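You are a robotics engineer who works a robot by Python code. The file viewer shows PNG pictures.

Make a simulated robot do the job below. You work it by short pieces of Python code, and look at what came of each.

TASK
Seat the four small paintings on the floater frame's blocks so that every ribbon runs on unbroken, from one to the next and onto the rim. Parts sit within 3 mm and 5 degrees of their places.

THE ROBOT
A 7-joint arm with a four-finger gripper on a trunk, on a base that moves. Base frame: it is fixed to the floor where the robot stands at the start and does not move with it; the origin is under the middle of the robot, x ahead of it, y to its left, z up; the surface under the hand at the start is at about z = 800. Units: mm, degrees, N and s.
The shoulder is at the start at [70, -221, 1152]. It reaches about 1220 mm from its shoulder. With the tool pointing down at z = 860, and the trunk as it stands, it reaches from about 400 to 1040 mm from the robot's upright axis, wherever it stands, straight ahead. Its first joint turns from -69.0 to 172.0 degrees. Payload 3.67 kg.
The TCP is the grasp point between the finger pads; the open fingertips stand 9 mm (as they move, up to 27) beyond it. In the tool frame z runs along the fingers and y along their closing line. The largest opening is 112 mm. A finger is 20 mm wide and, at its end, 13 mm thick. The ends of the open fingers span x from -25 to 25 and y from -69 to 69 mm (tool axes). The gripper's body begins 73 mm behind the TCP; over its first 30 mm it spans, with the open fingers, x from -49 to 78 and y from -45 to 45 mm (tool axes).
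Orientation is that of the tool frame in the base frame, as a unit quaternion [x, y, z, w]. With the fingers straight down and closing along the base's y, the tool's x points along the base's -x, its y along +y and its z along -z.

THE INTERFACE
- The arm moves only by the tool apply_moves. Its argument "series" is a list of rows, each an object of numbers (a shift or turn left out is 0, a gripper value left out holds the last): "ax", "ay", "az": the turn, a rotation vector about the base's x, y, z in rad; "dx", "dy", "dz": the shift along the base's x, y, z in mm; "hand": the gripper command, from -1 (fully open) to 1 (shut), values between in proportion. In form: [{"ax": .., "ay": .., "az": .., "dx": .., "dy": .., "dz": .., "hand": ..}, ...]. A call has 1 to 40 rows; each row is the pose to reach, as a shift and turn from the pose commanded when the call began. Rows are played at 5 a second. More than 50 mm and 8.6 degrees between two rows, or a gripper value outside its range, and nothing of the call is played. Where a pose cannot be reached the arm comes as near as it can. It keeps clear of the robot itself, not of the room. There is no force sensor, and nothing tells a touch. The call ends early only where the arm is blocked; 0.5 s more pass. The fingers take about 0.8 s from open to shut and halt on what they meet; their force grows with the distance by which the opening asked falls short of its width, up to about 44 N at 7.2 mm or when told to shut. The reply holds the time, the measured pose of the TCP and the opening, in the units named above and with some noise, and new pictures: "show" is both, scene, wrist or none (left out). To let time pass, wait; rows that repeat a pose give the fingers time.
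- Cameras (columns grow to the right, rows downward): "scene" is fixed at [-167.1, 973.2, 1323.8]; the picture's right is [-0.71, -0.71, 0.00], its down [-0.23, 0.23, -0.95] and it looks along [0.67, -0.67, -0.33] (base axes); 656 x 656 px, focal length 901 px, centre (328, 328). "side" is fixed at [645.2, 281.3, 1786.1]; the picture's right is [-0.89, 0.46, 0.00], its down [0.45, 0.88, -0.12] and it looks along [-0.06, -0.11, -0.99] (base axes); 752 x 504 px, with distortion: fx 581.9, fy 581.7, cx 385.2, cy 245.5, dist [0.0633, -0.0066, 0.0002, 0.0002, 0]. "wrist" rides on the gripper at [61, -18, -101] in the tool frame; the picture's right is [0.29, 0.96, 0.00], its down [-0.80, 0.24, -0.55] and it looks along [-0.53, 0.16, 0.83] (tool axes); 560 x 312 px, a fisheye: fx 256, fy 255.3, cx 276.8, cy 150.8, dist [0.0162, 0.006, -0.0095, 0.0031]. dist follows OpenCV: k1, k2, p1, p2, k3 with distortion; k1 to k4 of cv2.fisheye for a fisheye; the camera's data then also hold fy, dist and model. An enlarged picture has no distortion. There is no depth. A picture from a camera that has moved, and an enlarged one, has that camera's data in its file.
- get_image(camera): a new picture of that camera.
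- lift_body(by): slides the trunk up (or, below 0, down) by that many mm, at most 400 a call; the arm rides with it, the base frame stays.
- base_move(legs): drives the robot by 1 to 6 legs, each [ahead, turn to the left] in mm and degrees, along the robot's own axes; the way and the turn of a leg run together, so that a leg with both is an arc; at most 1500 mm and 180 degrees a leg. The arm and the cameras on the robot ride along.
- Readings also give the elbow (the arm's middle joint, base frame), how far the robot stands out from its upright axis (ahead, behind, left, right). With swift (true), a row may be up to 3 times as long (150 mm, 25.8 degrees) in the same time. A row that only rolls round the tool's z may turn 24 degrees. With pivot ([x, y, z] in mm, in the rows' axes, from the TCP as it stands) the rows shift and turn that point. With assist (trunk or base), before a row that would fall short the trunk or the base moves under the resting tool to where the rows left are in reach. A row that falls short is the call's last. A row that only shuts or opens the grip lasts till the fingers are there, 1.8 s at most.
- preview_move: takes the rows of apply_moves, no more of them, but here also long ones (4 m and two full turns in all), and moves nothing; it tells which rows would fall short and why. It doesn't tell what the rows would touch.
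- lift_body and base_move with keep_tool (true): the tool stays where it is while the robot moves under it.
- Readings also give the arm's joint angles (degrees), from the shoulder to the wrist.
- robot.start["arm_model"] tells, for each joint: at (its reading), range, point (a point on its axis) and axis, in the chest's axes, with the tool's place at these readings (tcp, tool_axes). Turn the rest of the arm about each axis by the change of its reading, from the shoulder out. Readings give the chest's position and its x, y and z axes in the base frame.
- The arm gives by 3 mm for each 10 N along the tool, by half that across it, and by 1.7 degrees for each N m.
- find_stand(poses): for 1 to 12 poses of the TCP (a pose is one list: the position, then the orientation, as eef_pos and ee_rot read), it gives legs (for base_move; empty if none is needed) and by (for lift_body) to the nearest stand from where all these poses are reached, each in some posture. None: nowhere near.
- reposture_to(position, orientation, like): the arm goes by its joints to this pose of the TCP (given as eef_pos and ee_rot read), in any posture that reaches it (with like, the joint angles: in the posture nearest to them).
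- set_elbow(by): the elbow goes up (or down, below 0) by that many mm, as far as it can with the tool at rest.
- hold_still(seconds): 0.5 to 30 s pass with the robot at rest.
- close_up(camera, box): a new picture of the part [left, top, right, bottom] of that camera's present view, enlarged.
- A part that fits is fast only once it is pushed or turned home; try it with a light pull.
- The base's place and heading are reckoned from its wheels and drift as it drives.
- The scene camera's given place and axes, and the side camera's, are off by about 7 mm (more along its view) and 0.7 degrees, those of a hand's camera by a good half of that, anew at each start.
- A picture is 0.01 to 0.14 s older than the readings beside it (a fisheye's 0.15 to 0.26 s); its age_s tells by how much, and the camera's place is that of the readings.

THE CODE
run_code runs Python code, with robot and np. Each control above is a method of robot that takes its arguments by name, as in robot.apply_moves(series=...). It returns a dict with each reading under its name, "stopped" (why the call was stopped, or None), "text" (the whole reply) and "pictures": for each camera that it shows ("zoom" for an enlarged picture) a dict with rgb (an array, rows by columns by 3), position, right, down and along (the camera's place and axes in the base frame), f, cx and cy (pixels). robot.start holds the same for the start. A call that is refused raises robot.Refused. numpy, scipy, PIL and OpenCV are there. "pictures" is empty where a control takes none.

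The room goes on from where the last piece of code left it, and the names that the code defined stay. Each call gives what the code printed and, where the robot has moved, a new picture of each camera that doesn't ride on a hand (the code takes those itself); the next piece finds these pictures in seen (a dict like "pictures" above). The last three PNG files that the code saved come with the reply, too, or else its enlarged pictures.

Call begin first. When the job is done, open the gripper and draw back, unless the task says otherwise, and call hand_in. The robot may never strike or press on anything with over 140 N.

Request:
begin()

```text
The code runs in /workdir/runs/start0.
time: 0.0
eef_pos: [521.0, 132.2, 1111.1]
ee_rot: [0.0, 1.0, 0.0, 0.0]
opening: 112.3
joint angles: [160.6, -5.4, 41.5, 114.7, -11.9, -47.8, 49.1]
elbow: [266.1, -149.9, 1630.8]
trunk travel left (down, up): [-600.0, 240.0]
robot x, y, heading: [-2.9, -0.3, -0.2]
stands out: [590.0, 280.0, 300.0, 300.0]
chest position: [0.5, 0.5, 1150.9]
chest axes: [[1.0, 0.0, -0.0001], [0.0, 1.0, 0.0001], [0.0001, -0.0001, 1.0]]
at 0 s; pictures: scene, side
```

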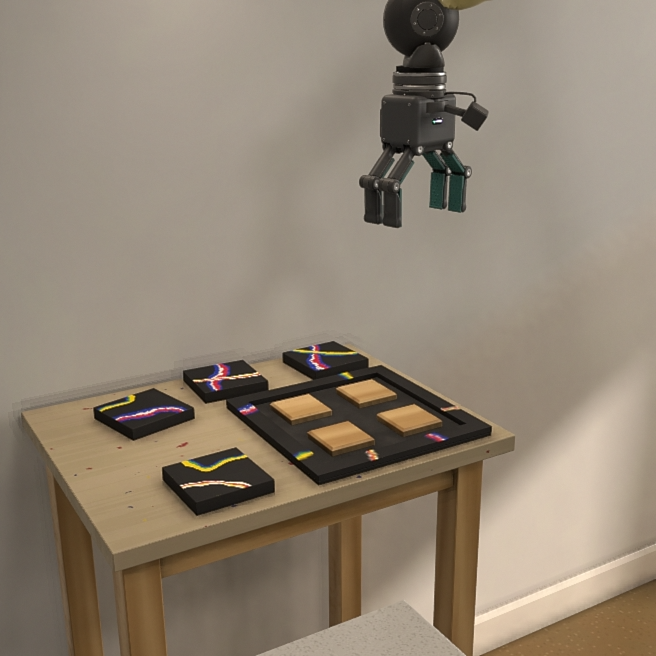

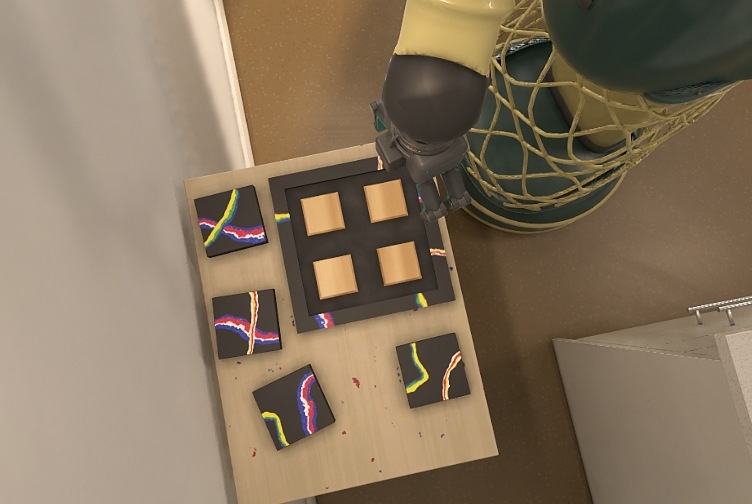

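```python
print({k:v for k,v in robot.start.items() if k not in('pictures',)})
r=robot.close_up(camera='side',box=[170,130,510,470])
z=r['pictures']['zoom']
print({k:v for k,v in z.items() if k!='rgb'}, z['rgb'].shape)
r2=robot.close_up(camera='scene',box=[80,300,520,540])
r3=robot.get_image(camera='wrist')
print({k:v for k,v in r3['pictures']['wrist'].items() if k!='rgb'})
from PIL import Image
Image.fromarray(z['rgb']).save('a.png')
Image.fromarray(r2['pictures']['zoom']['rgb']).save('b.png')
Image.fromarray(r3['pictures']['wrist']['rgb']).save('c.png')
```

```text
{'stopped': None, 'text': 'time: 0.0\neef_pos: [521.0, 132.2, 1111.1]\nee_rot: [0.0, 1.0, 0.0, 0.0]\nopening: 112.3\njoint angles: [160.6, -5.4, 41.5, 114.7, -11.9, -47.8, 49.1]\nelbow: [266.1, -149.9, 1630.8]\ntrunk travel left (down, up): [-600.0, 240.0]\nrobot x, y, heading: [-2.9, -0.3, -0.2]\nstands out: [590.0, 280.0, 300.0, 300.0]\nchest position: [0.5, 0.5, 1150.9]\nchest axes: [[1.0, 0.0, -0.0001], [0.0, 1.0, 0.0001], [0.0001, -0.0001, 1.0]]', 'time': 0.0, 'eef_pos': [521.0, 132.2, 1111.1], 'ee_rot': [0.0, 1.0, 0.0, 0.0], 'opening': 112.3, 'joint angles': [160.6, -5.4, 41.5, 114.7, -11.9, -47.8, 49.1], 'elbow': [266.1, -149.9, 1630.8], 'trunk travel left (down, up)': [-600.0, 240.0], 'robot x, y, heading': [-2.9, -0.3, -0.2], 'stands out': [590.0, 280.0, 300.0, 300.0], 'chest position': [0.5, 0.5, 1150.9], 'chest axes': [[1.0, 0.0, -0.0001], [0.0, 1.0, 0.0001], [0.0001, -0.0001, 1.0]], 'arm_model': {'at': [160.65, -5.38, 41.51, 114.73, -11.95, -47.79, 49.08], 'range': [[-66.0, 170.0], [-23.0, 147.0], [-147.0, 147.0], [2.0, 144.0], [-164.0, 164.0], [-115.0, 115.0], [-172.0, 172.0]], 'point': [[69.9, -136.0, 0.1], [69.9, -221.3, 0.1], [121.3, -206.7, 146.7], [266.4, -148.4, 477.4], [362.4, -49.2, 400.7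], [520.7, 133.6, 181.5], [520.8, 133.6, 126.5]], 'axis': [[0.0, -1.0, 0.0001], [0.9435, 0.0, -0.3313], [0.3298, 0.0938, 0.9394], [-0.6485, 0.7456, 0.1532], [0.4851, 0.56, -0.6716], [0.7559, -0.6547, 0.0001], [0.0003, 0.0001, -1.0]], 'slides': [False, False, False, False, False, False, False], 'tcp': [520.8, 133.6, -40.0], 'tool_axes': [[-1.0, -0.0004, -0.0003], [-0.0004, 1.0, 0.0001], [0.0003, 0.0001, -1.0]]}}
{'position': array([ 645.2,  281.3, 1786.1]), 'right': array([-0.8896,  0.4567,  0.    ]), 'down': array([ 0.4533,  0.8829, -0.1224]), 'along': array([-0.0559, -0.1089, -0.9925]), 'f': 867.6, 'cx': 442.2, 'cy': 171.7, 'age_s': 0.093} (503, 752, 3)
{'position': array([ 459.8,  114.8, 1213.2]), 'right': array([-2.877e-01,  9.577e-01, -3.000e-04]), 'down': array([0.7973, 0.2397, 0.5539]), 'along': array([ 0.5306,  0.1592, -0.8326]), 'f': 256.0, 'cx': 276.8, 'cy': 150.8, 'fy': 255.3, 'dist': array([ 0.0162,  0.006 , -0.0095,  0.0031]), 'model': 'fisheye', 'age_s': 0.184}
at 0 s; pictures: a.png, b.png, c.png
```

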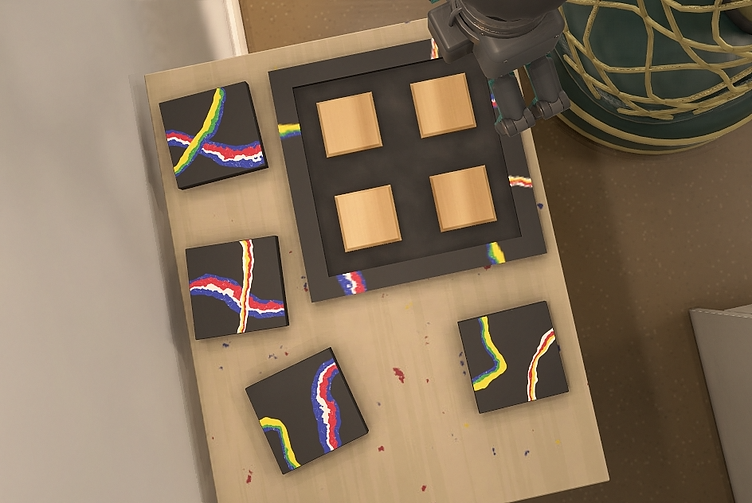

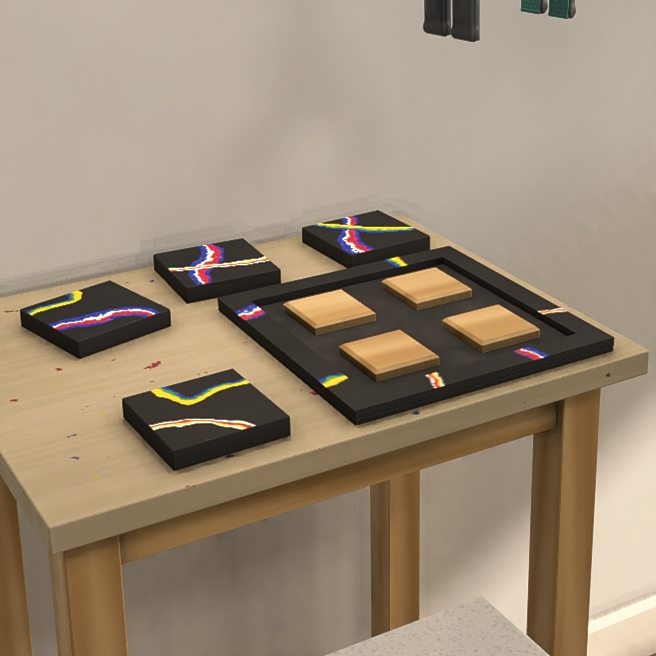

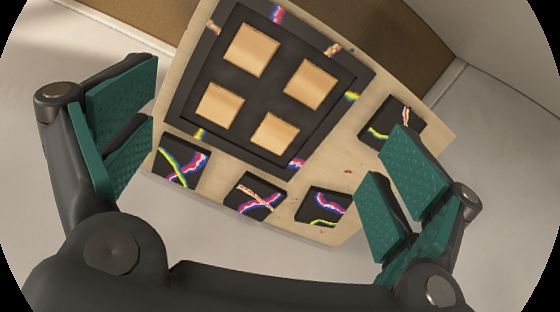

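```python
import cv2, numpy as np
from PIL import Image
from scipy.spatial.transform import Rotation as R
np.set_printoptions(precision=1,suppress=True)
def camR(p):
    M=np.array([p['right'],p['down'],p['along']],float)
    u,s,vt=np.linalg.svd(M); return u@vt
def proj(p,P):
    P=np.asarray(P,float); sh=P.shape[:-1]
    c=(P.reshape(-1,3)-np.array(p['position']))@camR(p).T
    fx=p['f']; fy=p.get('fy',fx); d=p.get('dist',None)
    if p.get('model')=='fisheye':
        r=np.hypot(c[:,0],c[:,1]); th=np.arctan2(r,c[:,2])
        td=th*(1+d[0]*th**2+d[1]*th**4+d[2]*th**6+d[3]*th**8)
        x=c[:,0]/np.maximum(r,1e-9)*td; y=c[:,1]/np.maximum(r,1e-9)*td
    else:
        x=c[:,0]/c[:,2]; y=c[:,1]/c[:,2]
        if d is not None:
            r2=x*x+y*y; k=1+d[0]*r2+d[1]*r2**2+d[4]*r2**3
            x,y=x*k+2*d[2]*x*y+d[3]*(r2+2*x*x), y*k+d[2]*(r2+2*y*y)+2*d[3]*x*y
    return np.stack([fx*x+p['cx'],fy*y+p['cy']],-1).reshape(*sh,2)
def ray(p,uv):
    uv=np.asarray(uv,float).reshape(-1,2)
    fx=p['f']; fy=p.get('fy',fx); d=p.get('dist',None)
    x=(uv[:,0]-p['cx'])/fx; y=(uv[:,1]-p['cy'])/fy
    if p.get('model')=='fisheye':
        td=np.hypot(x,y); th=td.copy()
        for _ in range(20): th=td/(1+d[0]*th**2+d[1]*th**4+d[2]*th**6+d[3]*th**8)
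        c=np.stack([np.sin(th)*x/td,np.sin(th)*y/td,np.cos(th)],-1)
    else:
        if d is not None:
            xy=cv2.undistortPoints(np.stack([x,y],-1)[:,None],np.eye(3),np.array(d,float))[:,0]; x,y=xy[:,0],xy[:,1]
        c=np.stack([x,y,np.ones_like(x)],-1)
    w=c@camR(p); return w/np.linalg.norm(w,axis=1,keepdims=True)
def onz(p,uv,z):
    w=ray(p,uv); o=np.array(p['position']); return o+w*((z-o[2])/w[:,2])[:,None]
def ortho(p,z,x0,x1,y0,y1,s=2.0):
    # image: up=+x, left=+y
    xs=x1-(np.arange(int((x1-x0)*s))+.5)/s; ys=y1-(np.arange(int((y1-y0)*s))+.5)/s
    X,Y=np.meshgrid(xs,ys,indexing='ij')
    uv=proj(p,np.stack([X,Y,np.full_like(X,z)],-1)).astype(np.float32)
    return cv2.remap(p['rgb'],uv[...,0],uv[...,1],cv2.INTER_CUBIC)
def grid(im,x0,x1,y0,y1,s,step=50):
    im=im.copy()
    for x in range(int(np.ceil(x0/step)*step),int(x1)+1,step):
        v=int((x1-x)*s); cv2.line(im,(0,v),(12,v),(0,255,255),1); cv2.putText(im,str(x),(14,v+4),0,0.4,(0,255,255),1)
        for y in range(int(np.ceil(y0/step)*step),int(y1)+1,step):
            u=int((y1-y)*s); cv2.drawMarker(im,(u,v),(0,255,255),cv2.MARKER_CROSS,6,1)
    for y in range(int(np.ceil(y0/step)*step),int(y1)+1,step):
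        u=int((y1-y)*s); cv2.putText(im,str(y),(u-12,12),0,0.4,(0,255,255),1)
    return im
def save(im,n): Image.fromarray(im).save(n)
ps=robot.get_image(camera='side')['pictures']['side']
print({k:v for k,v in ps.items() if k!='rgb'})
B=(400,960,-100,550)
save(grid(ortho(z,820,*B,1.6),*B,1.6),'a.png')
save(grid(ortho(r2['pictures']['zoom'],820,*B,1.6),*B,1.6),'b.png')
save(grid(ortho(r3['pictures']['wrist'],820,*B,1.6),*B,1.6),'c.png')
```

```text
{'position': array([ 645.2,  281.3, 1786.1]), 'right': array([-0.9,  0.5,  0. ]), 'down': array([ 0.5,  0.9, -0.1]), 'along': array([-0.1, -0.1, -1. ]), 'f': 581.9, 'cx': 385.2, 'cy': 245.5, 'fy': 581.7, 'dist': array([ 0.1, -0. ,  0. ,  0. ,  0. ]), 'model': 'radial', 'age_s': 0.093}
at 0 s; pictures: a.png, b.png, c.png
```

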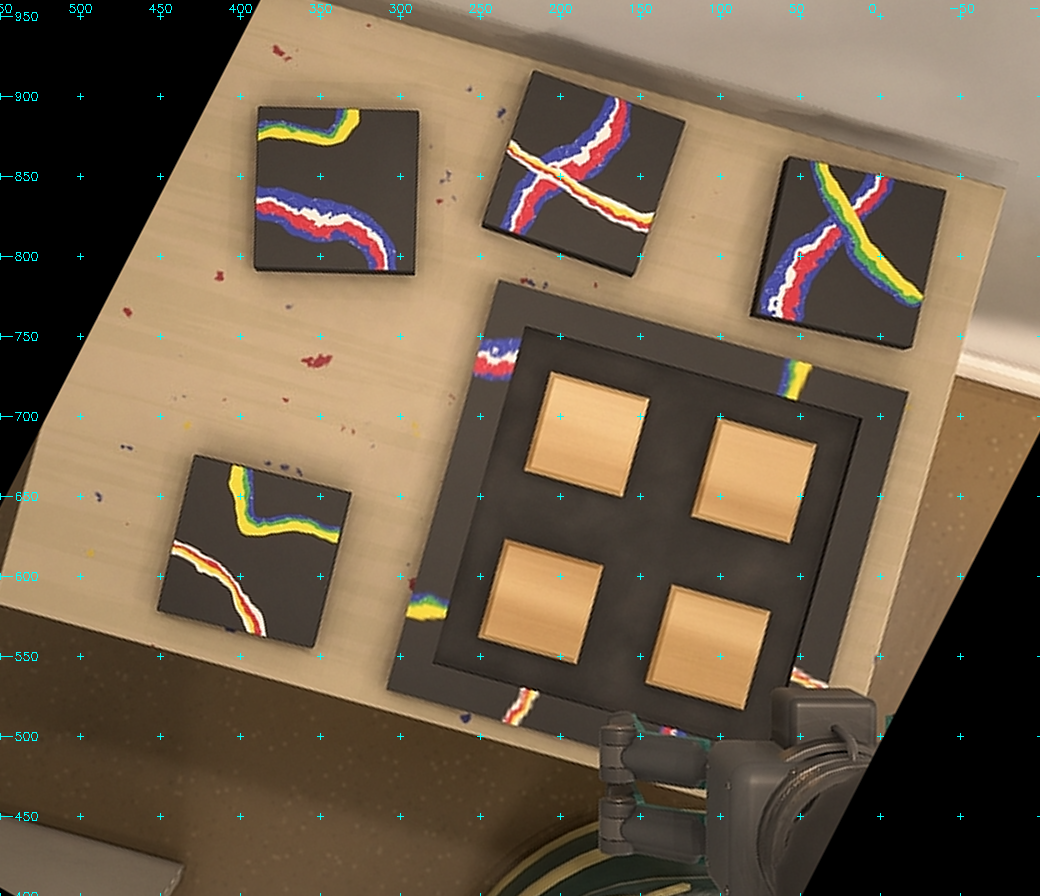

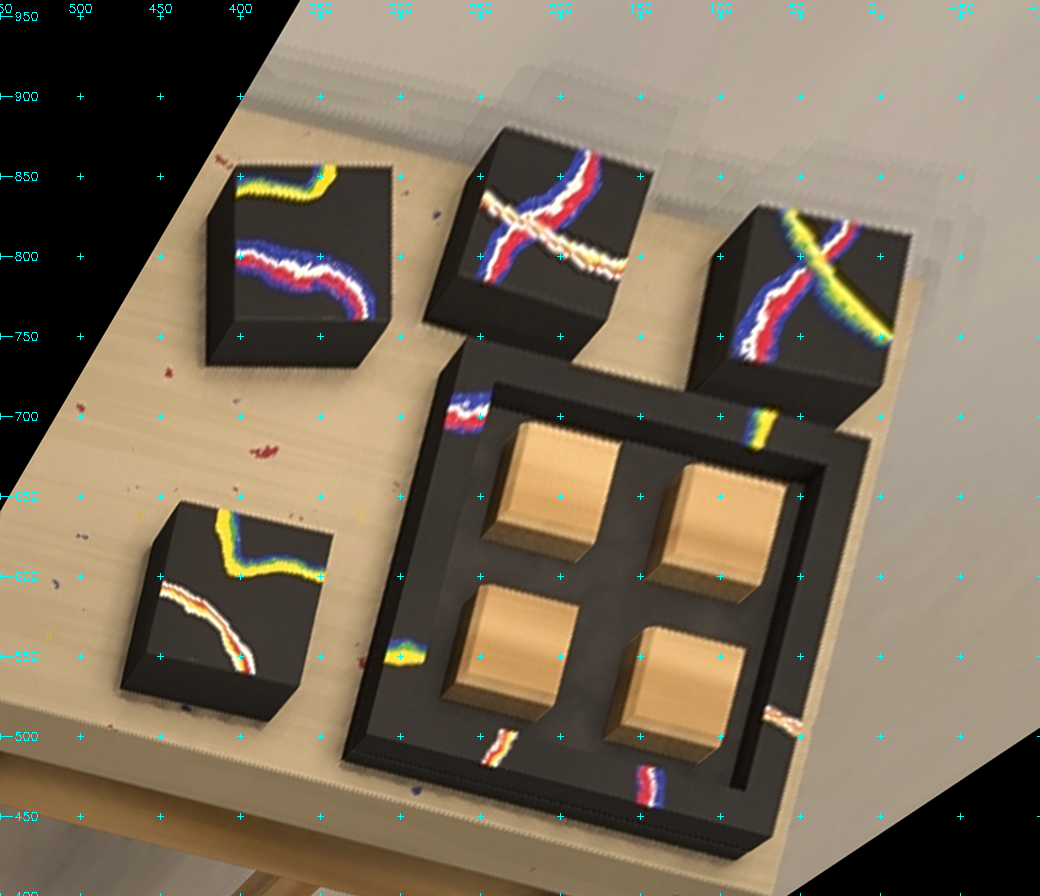

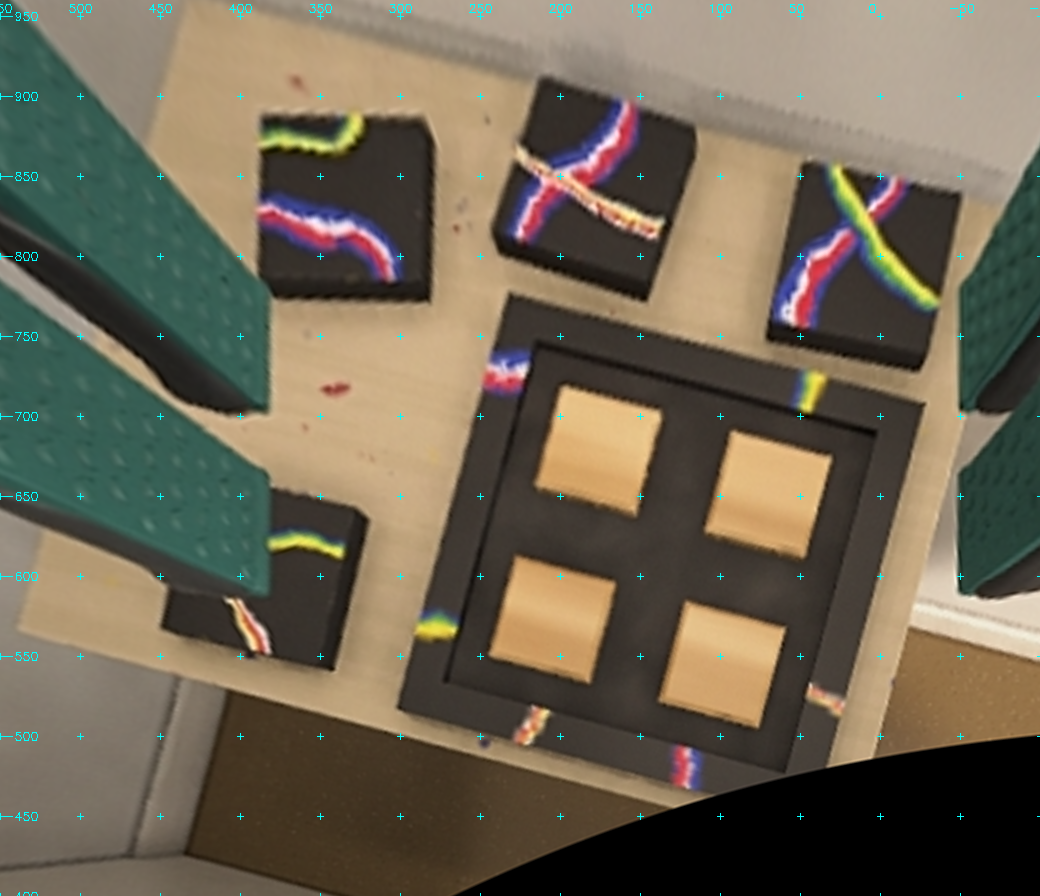

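```python
print('wall base',onz(ps,[[255,163],[240,85],[224,0]],0))
R0=R.from_quat([0,1,0,0])
cmd={'p':np.array([521.0,132.2,1111.1]),'R':R0,'h':-1.0}
def Ryaw(y,tx=0,ty=0): # yaw about base z, then tilt in tool axes
    return R.from_euler('z',y,degrees=True)*R0*R.from_euler('xy',[tx,ty],degrees=True)
def yawof(Rm):
    M=(Rm*R0.inv()).as_matrix(); return np.degrees(np.arctan2(M[1,0],M[0,0]))
last={}
def mkrows(p,Rt,step,astep,h=None,via_yaw=None):
    d=np.array(p,float)-cmd['p']; rv=(Rt*cmd['R'].inv()).as_rotvec()
    n=int(max(1,np.ceil(np.linalg.norm(d)/step),np.ceil(np.degrees(np.linalg.norm(rv))/astep)))
    rows=[]
    for i in range(1,n+1):
        t=i/n; r=dict(dx=d[0]*t,dy=d[1]*t,dz=d[2]*t,ax=rv[0]*t,ay=rv[1]*t,az=rv[2]*t)
        if h is not None: r['hand']=h
        rows.append({k:float(v) for k,v in r.items()})
    return rows
def status(r):
    Rm=R.from_quat(r['ee_rot'])
    print('t',r['time'],'pos',r['eef_pos'],'err',np.array(r['eef_pos'])-cmd['p'],'yaw %.1f'%yawof(Rm),'rerr',np.degrees((Rm*cmd['R'].inv()).as_rotvec()),'open',r['opening'],'j',r['joint angles'],'stop',r['stopped'])
def move(p=None,Rt=None,step=30,astep=7,h=None,quiet=False):
    global last
    p=cmd['p'].copy() if p is None else np.array(p,float); Rt=cmd['R'] if Rt is None else Rt
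    rows=mkrows(p,Rt,step,astep,h)
    assert len(rows)<=40,len(rows)
    r=robot.apply_moves(series=rows); last=r
    cmd['p']=p; cmd['R']=Rt
    if h is not None: cmd['h']=h
    if not quiet or r['stopped']: status(r)
    if r['stopped']:
        print(r['text']); raise RuntimeError('stopped')
    return r
def prev(p,Rt):
    r=robot.preview_move(series=mkrows(p,Rt,40,8)[-40:]); print(r['text'])
prev([600,140,980],Ryaw(0))
r=move([600,140,980],Ryaw(0))
print(r['text'])
w=robot.get_image(camera='wrist')['pictures']['wrist']; save(w['rgb'],'a.png')
zz=robot.close_up(camera='wrist',box=[150,0,400,200]); print(zz['text']); print({k:v for k,v in zz['pictures']['zoom'].items() if k!='rgb'}); save(zz['pictures']['zoom']['rgb'],'b.png')
```

```text
wall base [[ 788.6 -332.9    0. ]
 [ 720.1 -582.1    0. ]
 [ 642.2 -858.3    0. ]]
every row is in reach
t 1.7 pos [601.0, 142.7, 980.7] err [1.  2.7 0.7] yaw 0.0 rerr [0.  0.1 0. ] open 112.3 j [146.4, -12.3, 34.3, 108.2, -15.3, -38.5, 47.2] stop None
time: 1.7
eef_pos: [601.0, 142.7, 980.7]
ee_rot: [0.0, 1.0, 0.0, -0.001]
opening: 112.3
joint angles: [146.4, -12.3, 34.3, 108.2, -15.3, -38.5, 47.2]
elbow: [374.7, -88.8, 1556.2]
joints allow a turn about the tool's z of: [0.0, -260.0]
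trunk travel left (down, up): [-600.0, 240.0]
robot x, y, heading: [-2.9, -0.3, -0.2]
stands out: [672.0, 280.0, 300.0, 301.0]
chest position: [0.3, 0.6, 1151.4]
chest axes: [[1.0, 0.0, 0.0001], [0.0, 1.0, 0.0], [-0.0001, 0.0, 1.0]]
1.81 times; it has an f, cx and cy of its own
{'position': array([ 540.9,  124.4, 1079.2]), 'right': array([-0.3,  1. ,  0. ]), 'down': array([0.8, 0.2, 0.6]), 'along': array([ 0.5,  0.2, -0.8]), 'f': 463.4, 'cx': 284.7, 'cy': 400.5, 'age_s': 0.188}
at 2 s; pictures: scene, side, a.png, b.png
```

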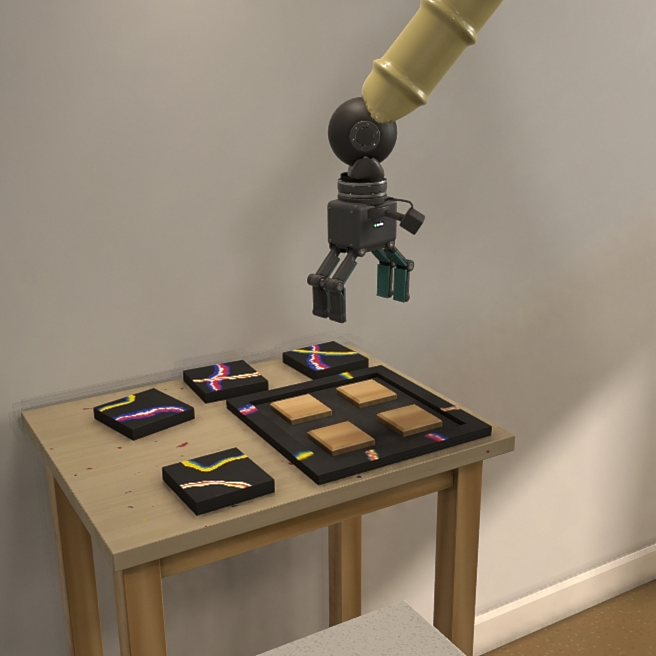

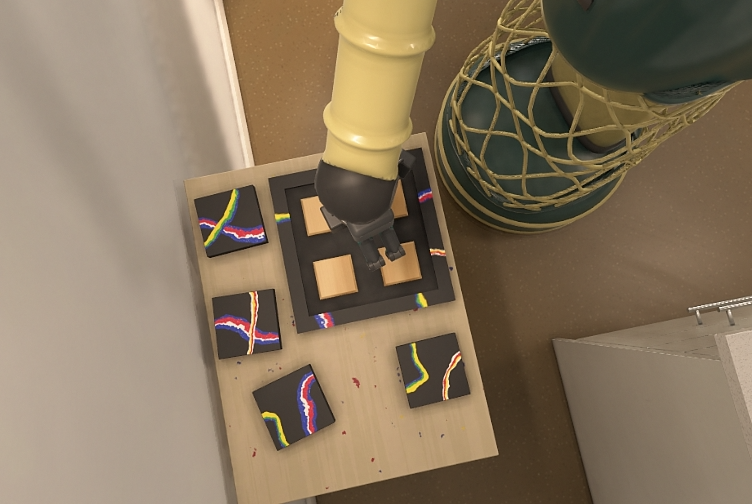

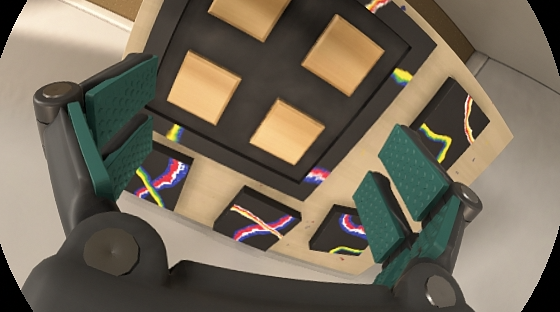

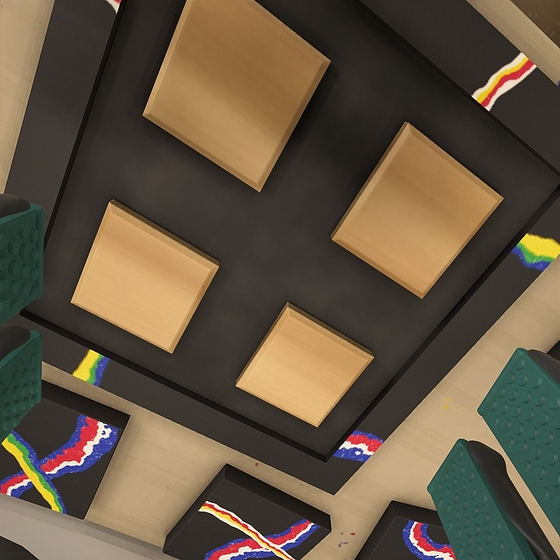

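```python
np.set_printoptions(precision=2,suppress=True)
for i in range(6):
    r=robot.get_image(camera='wrist'); w=r['pictures']['wrist']
    print(r.get('eef_pos'),r.get('ee_rot'),w['position'],np.round(w['along']*100,2))
for i in range(6):
    r=robot.hold_still(seconds=0.5); print(r['eef_pos'],r['ee_rot'],r['joint angles'],r['opening'])
print(r['text'])
for y in (-30,-60,-110,90,170):
    print(y); prev([600,140,980],Ryaw(y))
```

```text
None None [ 540.9  124.4 1079.2] [ 52.83  15.86 -83.42]
None None [ 540.9  124.4 1079.2] [ 52.83  15.86 -83.42]
None None [ 540.9  124.4 1079.2] [ 52.83  15.86 -83.42]
None None [ 540.9  124.4 1079.2] [ 52.83  15.86 -83.42]
None None [ 540.9  124.4 1079.2] [ 52.83  15.86 -83.42]
None None [ 540.9  124.4 1079.2] [ 52.83  15.86 -83.42]
[600.9, 142.3, 981.1] [0.0, 1.0, 0.0, 0.0] [146.5, -12.3, 34.3, 108.3, -15.3, -38.4, 47.2] 112.3
[601.0, 142.2, 981.0] [0.0, 1.0, 0.0, 0.0] [146.5, -12.3, 34.3, 108.3, -15.3, -38.3, 47.2] 112.3
[601.1, 142.2, 980.9] [0.0, 1.0, 0.0, 0.0] [146.5, -12.3, 34.3, 108.3, -15.3, -38.3, 47.2] 112.3
[601.0, 142.3, 980.9] [0.0, 1.0, 0.0, 0.0] [146.5, -12.3, 34.3, 108.3, -15.3, -38.3, 47.2] 112.3
[601.0, 142.2, 981.0] [0.0, 1.0, 0.0, 0.0] [146.5, -12.3, 34.3, 108.3, -15.3, -38.3, 47.2] 112.3
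[601.0, 142.2, 981.0] [0.0, 1.0, 0.0, 0.0] [146.5, -12.3, 34.3, 108.3, -15.3, -38.3, 47.2] 112.3
time: 4.8
eef_pos: [601.0, 142.2, 981.0]
ee_rot: [0.0, 1.0, 0.0, 0.0]
opening: 112.3
joint angles: [146.5, -12.3, 34.3, 108.3, -15.3, -38.3, 47.2]
elbow: [372.8, -90.5, 1557.4]
trunk travel left (down, up): [-600.0, 240.0]
robot x, y, heading: [-2.9, -0.3, -0.2]
stands out: [671.0, 280.0, 300.0, 301.0]
chest position: [0.6, 0.5, 1151.3]
chest axes: [[1.0, 0.0, -0.0002], [0.0, 1.0, 0.0001], [0.0002, -0.0001, 1.0]]
-30
every row is in reach
-60
every row is in reach
-110
every row is in reach
90
every row is in reach
170
every row is in reach
at 5 s; pictures: scene, side
```

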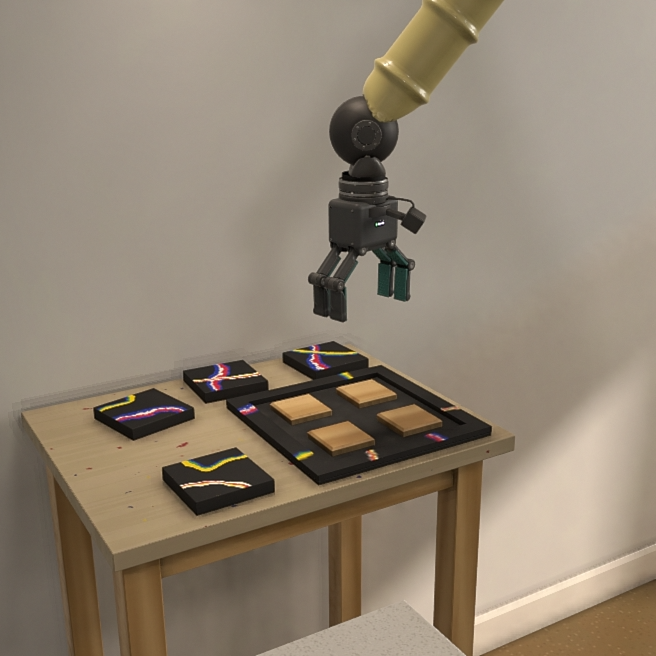

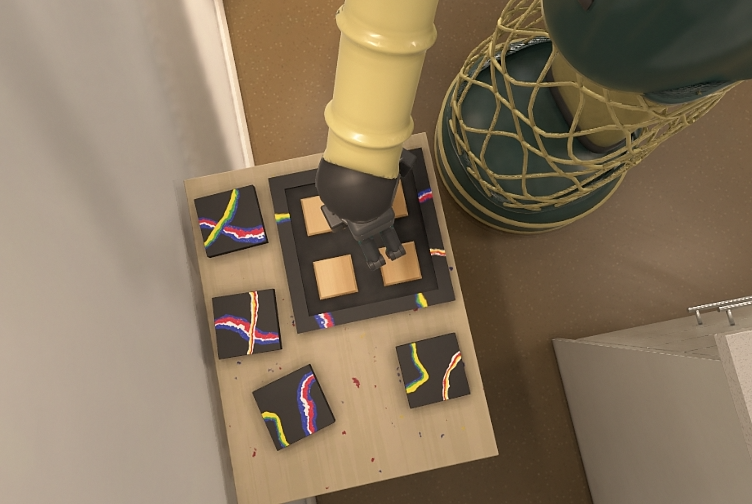

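```python
views=[]
def snap(box=None,tag=''):
    r=robot.hold_still(seconds=0.6)
    if box is None: w=robot.get_image(camera='wrist')['pictures']['wrist']
    else: w=robot.close_up(camera='wrist',box=box)['pictures']['zoom']
    w=dict(w); w['tcp']=np.array(r['eef_pos']); w['q']=np.array(r['ee_rot']); w['tag']=tag; w['cmdp']=cmd['p'].copy(); w['cmdR']=cmd['R']; w['j']=r['joint angles']; w['open']=r['opening']
    Rm=R.from_quat(w['q'])
    print(tag,'cam in tool',Rm.inv().apply(w['position']-w['tcp']),'along',100*Rm.inv().apply(w['along']),'right',100*Rm.inv().apply(w['right']),w['rgb'].shape)
    views.append(w); return w
w=snap([140,0,420,280],'v0')
move([540,130,980],Ryaw(0)); w=snap([140,0,420,280],'v1'); save(w['rgb'],'a.png')
move([640,80,970],Ryaw(60)); w=snap([140,0,420,280],'v2'); save(w['rgb'],'b.png')
move([680,120,970],Ryaw(120)); w=snap([140,0,420,280],'v3'); save(w['rgb'],'c.png')
```

```text
v0 cam in tool [ 60.3 -18.2 -98.4] along [-52.99  15.9   83.3 ] right [28.68 95.8  -0.04] (560, 560, 3)
t 6.4 pos [539.0, 131.2, 979.9] err [-1.   1.2 -0.1] yaw 0.0 rerr [ 0.   -0.11  0.  ] open 112.3 j [151.3, -12.5, 36.5, 116.6, -13.9, -33.9, 49.2] stop None
v1 cam in tool [  61.2  -18.2 -102.2] along [-53.05  15.92  83.26] right [28.74 95.78  0.01] (560, 560, 3)
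t 9.3 pos [639.1, 80.9, 971.0] err [-0.9  0.9  1. ] yaw 59.9 rerr [-0.26 -0.02 -0.1 ] open 112.3 j [137.3, 2.0, 39.1, 108.3, -39.9, -44.6, 0.7] stop None
v2 cam in tool [  60.97  -18.84 -100.21] along [-53.01  15.93  83.28] right [28.73 95.79 -0.03] (560, 560, 3)
t 12.0 pos [680.6, 120.5, 970.6] err [0.6 0.5 0.6] yaw 120.3 rerr [-0.2   0.11  0.25] open 112.3 j [126.2, 6.4, 50.6, 99.6, -52.9, -56.5, -51.7] stop None
v3 cam in tool [  60.81  -18.61 -101.37] along [-53.09  16.11  83.21] right [28.88 95.74 -0.12] (560, 560, 3)
at 13 s; pictures: scene, side, a.png, b.png, c.png
```

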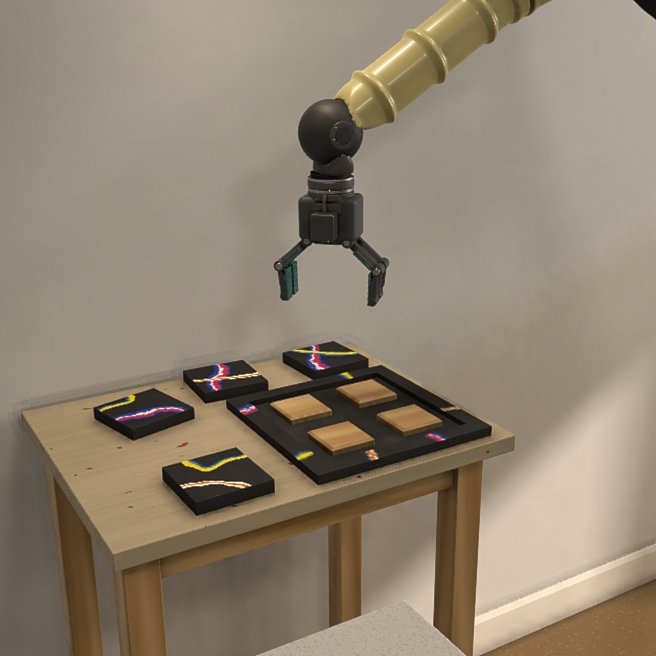

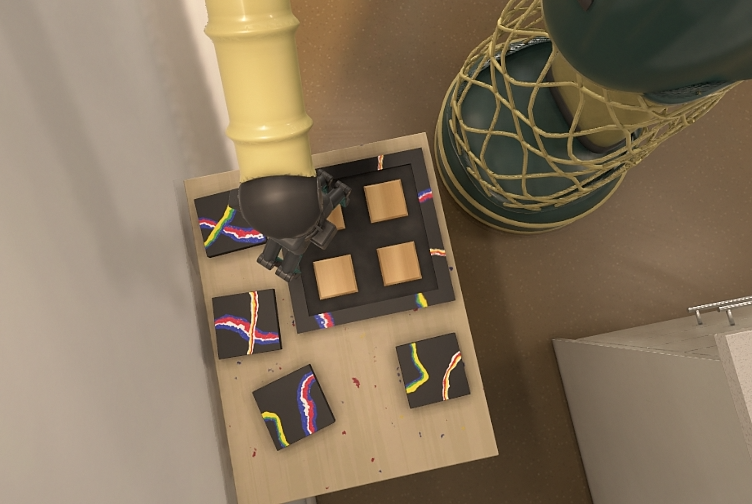

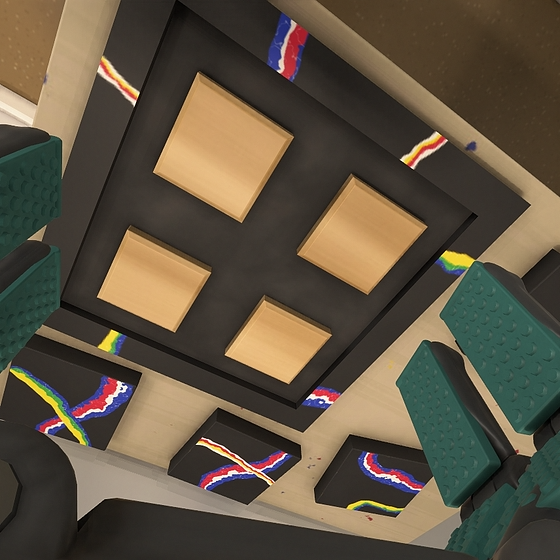

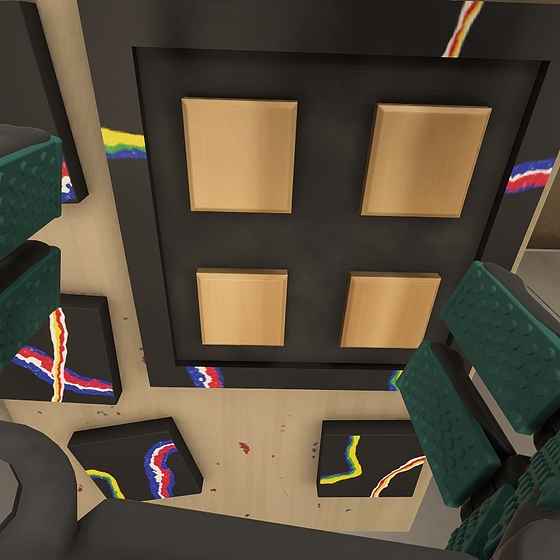

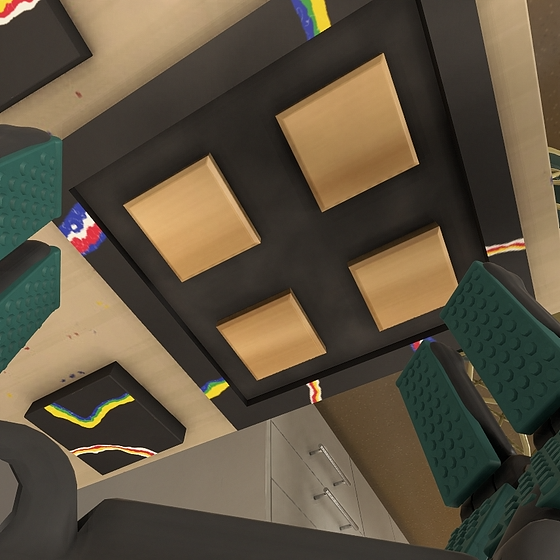

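```python
BX=[140,0,420,280]
move([690,190,970],Ryaw(170)); w=snap(BX,'v4'); save(w['rgb'],'a.png')
move([640,110,1000],Ryaw(80,0,25)); w=snap(BX,'v5'); save(w['rgb'],'b.png')
move([600,150,950],Ryaw(-15,0,25)); w=snap(BX,'v6'); save(w['rgb'],'c.png')
```

```text
t 14.8 pos [690.5, 191.6, 970.7] err [0.5 1.6 0.7] yaw 170.0 rerr [-0.09  0.24  0.02] open 112.3 j [117.9, 3.8, 60.3, 92.1, -59.8, -64.9, -96.1] stop None
v4 cam in tool [  60.18  -16.75 -100.37] along [-53.06  16.06  83.22] right [28.72 95.79 -0.17] (560, 560, 3)
t 18.7 pos [640.2, 111.0, 1000.2] err [0.2 1.  0.2] yaw 79.8 rerr [ 0.06 -0.11 -0.2 ] open 112.3 j [135.4, -9.0, 42.3, 95.8, -40.2, -72.2, -15.7] stop None
v5 cam in tool [  62.4   -17.25 -102.25] along [-52.95  15.99  83.31] right [28.85 95.74 -0.05] (560, 560, 3)
t 22.5 pos [599.9, 150.4, 950.7] err [-0.1  0.4  0.7] yaw -15.0 rerr [-0.03 -0.06  0.05] open 112.3 j [134.6, -8.7, 32.5, 98.1, 1.0, -56.0, 46.2] stop None
v6 cam in tool [  61.46  -17.66 -102.07] along [-53.07  15.8   83.27] right [28.84 95.74  0.21] (560, 560, 3)
at 23 s; pictures: scene, side, a.png, b.png, c.png
```

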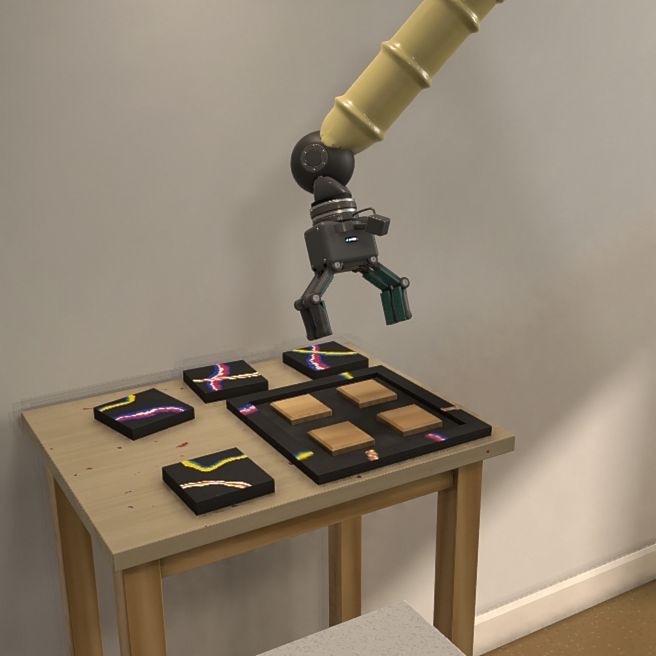

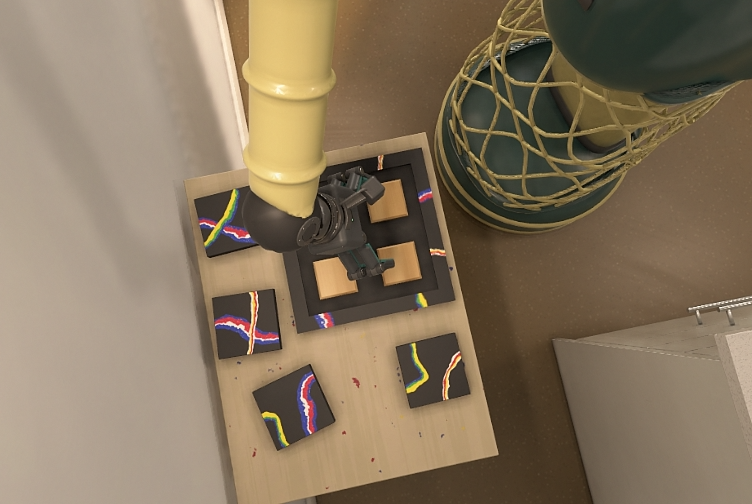

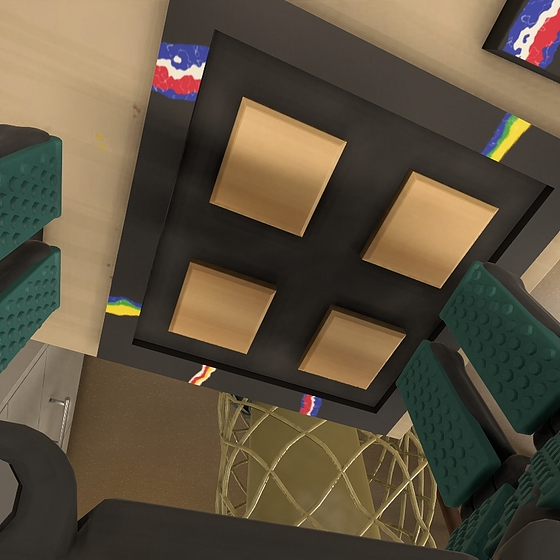

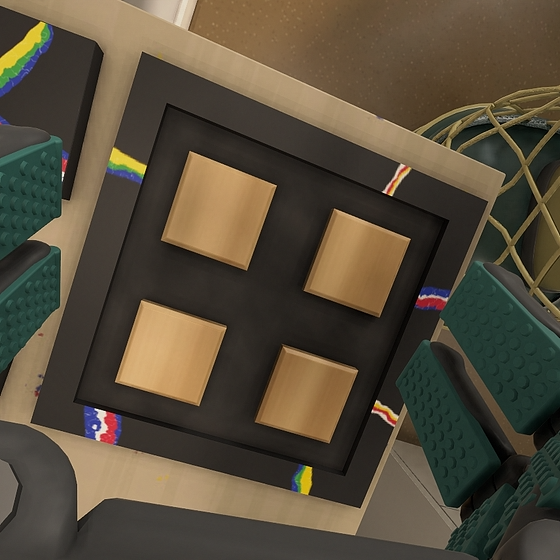

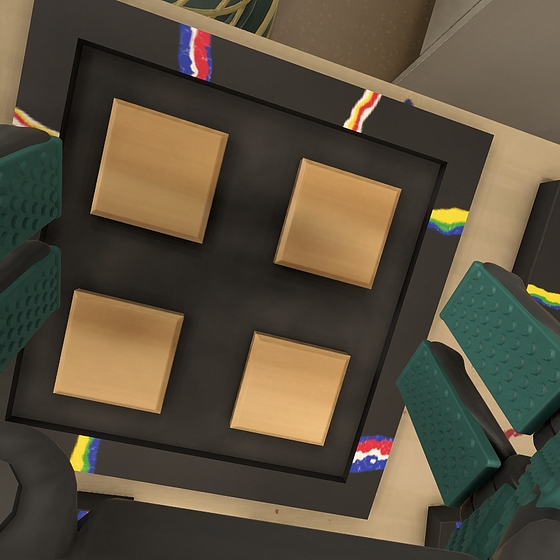

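```python
move([580,190,960],Ryaw(-70)); w=snap(BX,'v7')
move([640,200,960],Ryaw(-110,10,10)); w=snap(BX,'v8')
def tri(obs):
    A=np.zeros((3,3)); b=np.zeros(3)
    for p,uv in obs:
        d=ray(p,uv)[0]; M=np.eye(3)-np.outer(d,d); A+=M; b+=M@p['position']
    X=np.linalg.solve(A,b)
    return X,[np.round(np.linalg.norm(proj(p,X)-uv),1) for p,uv in obs]
V={v['tag']:v for v in views}
# NW block outer corner, SE block outer corner, rim inner NW, 
print(tri([(V['v1'],(289,383)),(V['v2'],(201,344)),(V['v3'],(124,205)),(V['v4'],(244,97)),(V['v5'],(116,381)),(V['v6'],(324,445))]))
print(tri([(V['v1'],(199,73)),(V['v2'],(492,108)),(V['v4'],(368,389)),(V['v5'],(410,239)),(V['v6'],(114,99))]))
print(tri([(V['v1'],(97,295)),(V['v2'],(182,98)),(V['v3'],(383,54)),(V['v4'],(498,209)),(V['v5'],(190,152)),(V['v6'],(54,391))]))
print(tri([(V['v1'],(427,227)),(V['v3'],(257,380)),(V['v4'],(169,331)),(V['v5'],(331,443)),(V['v6'],(401,189))]))
print('rim',tri([(V['v1'],(297,408)),(V['v2'],(176,366)),(V['v4'],(216,30)),(V['v5'],(75,402)),(V['v6'],(347,482))]))
print('rim out',tri([(V['v1'],(303,432)),(V['v2'],(149,386)),(V['v5'],(31,421)),(V['v6'],(368,519))]))
save(V['v7']['rgb'],'a.png'); save(V['v8']['rgb'],'b.png')
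```

```text
t 26.7 pos [579.1, 191.6, 961.6] err [-0.9  1.6  1.6] yaw -70.0 rerr [-0.07 -0.09 -0.05] open 112.3 j [138.7, -8.6, 44.4, 106.8, -34.8, -42.2, 137.4] stop None
v7 cam in tool [  60.1   -17.99 -100.58] along [-53.1   15.67  83.28] right [28.71 95.79  0.28] (560, 560, 3)
t 28.8 pos [639.9, 202.5, 959.6] err [-0.1  2.5 -0.4] yaw -110.1 rerr [-0.24  0.16 -0.04] open 112.3 j [133.8, -5.4, 40.0, 99.3, -16.7, -39.4, 154.9] stop None
v8 cam in tool [  61.14  -18.58 -100.76] along [-52.87  16.06  83.35] right [28.93 95.72 -0.1 ] (560, 560, 3)
(array([725.71, 206.69, 814.64]), [np.float64(3.8), np.float64(4.0), np.float64(4.3), np.float64(7.5), np.float64(2.5), np.float64(3.8)])
(array([506.9 ,  79.75, 814.1 ]), [np.float64(4.7), np.float64(4.1), np.float64(4.2), np.float64(4.1), np.float64(6.4)])
(array([678.87,  34.24, 813.7 ]), [np.float64(6.2), np.float64(4.3), np.float64(7.1), np.float64(7.9), np.float64(4.6), np.float64(6.2)])
(array([552.67, 253.24, 814.49]), [np.float64(5.0), np.float64(3.3), np.float64(4.4), np.float64(1.7), np.float64(5.6)])
rim (array([754.88, 223.82, 814.06]), [np.float64(2.9), np.float64(2.7), np.float64(7.5), np.float64(3.8), np.float64(2.6)])
rim out (array([788.26, 240.98, 811.81]), [np.float64(1.9), np.float64(1.7), np.float64(3.6), np.float64(2.5)])
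at 29 s; pictures: scene, side, a.png, b.png
```

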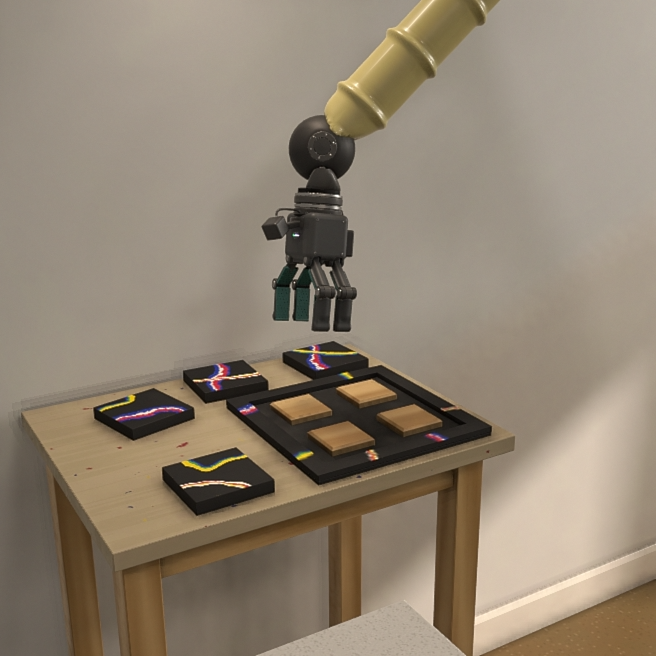

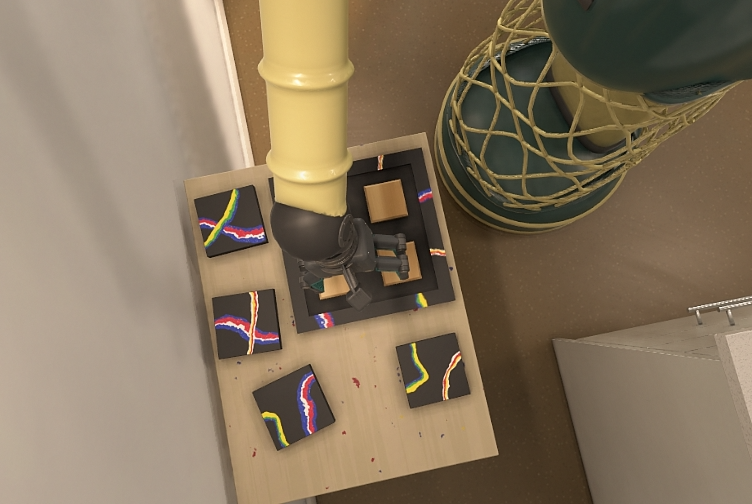

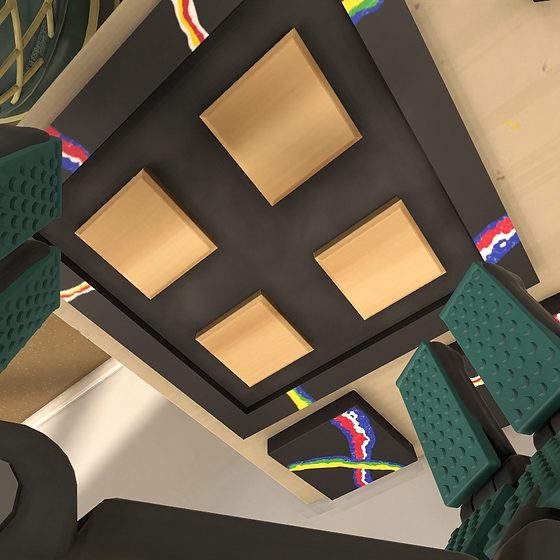

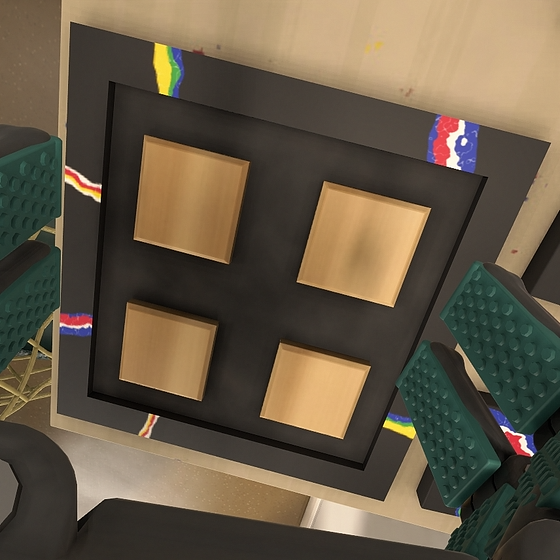

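```python
from scipy.optimize import least_squares
from scipy.ndimage import map_coordinates, gaussian_filter
def corr(v,m,dv=None):
    # m: mount error (3 shift in camera axes, 3 rot deg in camera axes); dv: per-view error, same axes
    m=np.array(m,float)+(0 if dv is None else dv)
    Rc=camR(v); o=dict(v)
    o['position']=np.array(v['position'])+Rc.T@m[:3]
    Rn=(Rc.T@R.from_rotvec(np.radians(m[3:])).as_matrix()).T
    o['right'],o['down'],o['along']=Rn
    return o
def F2W(F,uvz):
    uvz=np.asarray(uvz,float); c,s=np.cos(np.radians(F[2])),np.sin(np.radians(F[2]))
    return np.stack([F[0]+c*uvz[...,0]-s*uvz[...,1],F[1]+s*uvz[...,0]+c*uvz[...,1],uvz[...,2]],-1)
pts={(1,1):[('v1',(289,383)),('v2',(201,344)),('v3',(124,205)),('v4',(244,97)),('v5',(116,381)),('v6',(324,445)),('v7',(446,272)),('v8',(431,208))],
(-1,-1):[('v1',(199,73)),('v2',(492,108)),('v4',(368,389)),('v5',(410,239)),('v6',(114,99)),('v7',(75,234)),('v8',(120,378))],
(1,-1):[('v1',(97,295)),('v2',(182,98)),('v3',(383,54)),('v4',(498,209)),('v5',(190,152)),('v6',(54,391)),('v7',(250,387)),('v8',(343,438))],
(-1,1):[('v1',(427,227)),('v3',(257,380)),('v4',(169,331)),('v5',(331,443)),('v6',(401,189)),('v7',(293,28)),('v8',(145,136))]}
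tags=['v%d'%i for i in range(1,9)]
def res0(x):
    F=x[:3]; h=x[3]; zc=x[4]; m=x[5:11]; dv=x[11:].reshape(-1,6); out=[]
    for (a,b),L in pts.items():
        for t,uv in L:
            out+=list((proj(corr(V[t],m,dv[tags.index(t)]),F2W(F,[a*h,b*h,zc]))-uv)/0.7)
    return np.r_[out,(dv/[1,1,1,.1,.1,.1]).ravel(),m/[4,4,4,.5,.5,.5]]
s0=least_squares(res0,np.r_[616,143,-15,89,814,np.zeros(6+48)])
print(s0.x[:11],s0.x[11:].reshape(-1,6),np.std(s0.fun))
F=s0.x[:3]; m=s0.x[5:11]; DV={t:s0.x[11:].reshape(-1,6)[i] for i,t in enumerate(tags)}
def orthoF(p,F,z,u0,u1,v0,v1,s=3.0):
    us=u1-(np.arange(int((u1-u0)*s))+.5)/s; vs=v1-(np.arange(int((v1-v0)*s))+.5)/s
    U,W=np.meshgrid(us,vs,indexing='ij')
    uv=proj(p,F2W(F,np.stack([U,W,np.full_like(U,z)],-1))).astype(np.float32)
    return cv2.remap(p['rgb'],uv[...,0],uv[...,1],cv2.INTER_CUBIC)
def gam(im,g=0.55): return (255*(im/255.)**g).astype(np.uint8)
for n,t in zip('abc',['v5','v8','v6']):
    save(grid(gam(orthoF(corr(V[t],m,DV[t]),F,s0.x[4],-160,160,-160,160)),-160,160,-160,160,3,20),n+'.png')
```

```text
[614.04 144.02 -15.17  88.89 813.69   3.11  -0.13   1.71   0.08   0.12
   0.26] [[-0.04  0.15 -0.22 -0.02  0.03 -0.11]
 [ 0.52  0.25  0.1  -0.01  0.06 -0.06]
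 [ 0.1   0.03 -0.19 -0.    0.01 -0.  ]
 [-0.81 -0.19 -0.35  0.03 -0.03  0.  ]
 [-0.05 -0.36  0.18  0.04 -0.02  0.08]
 [-0.04 -0.56  0.32  0.02 -0.04  0.06]
 [ 0.11 -0.09  0.44 -0.   -0.01  0.03]
 [ 0.41  0.76 -0.17 -0.06  0.    0.02]] 0.5726587243420534
at 29 s; pictures: a.png, b.png, c.png
```

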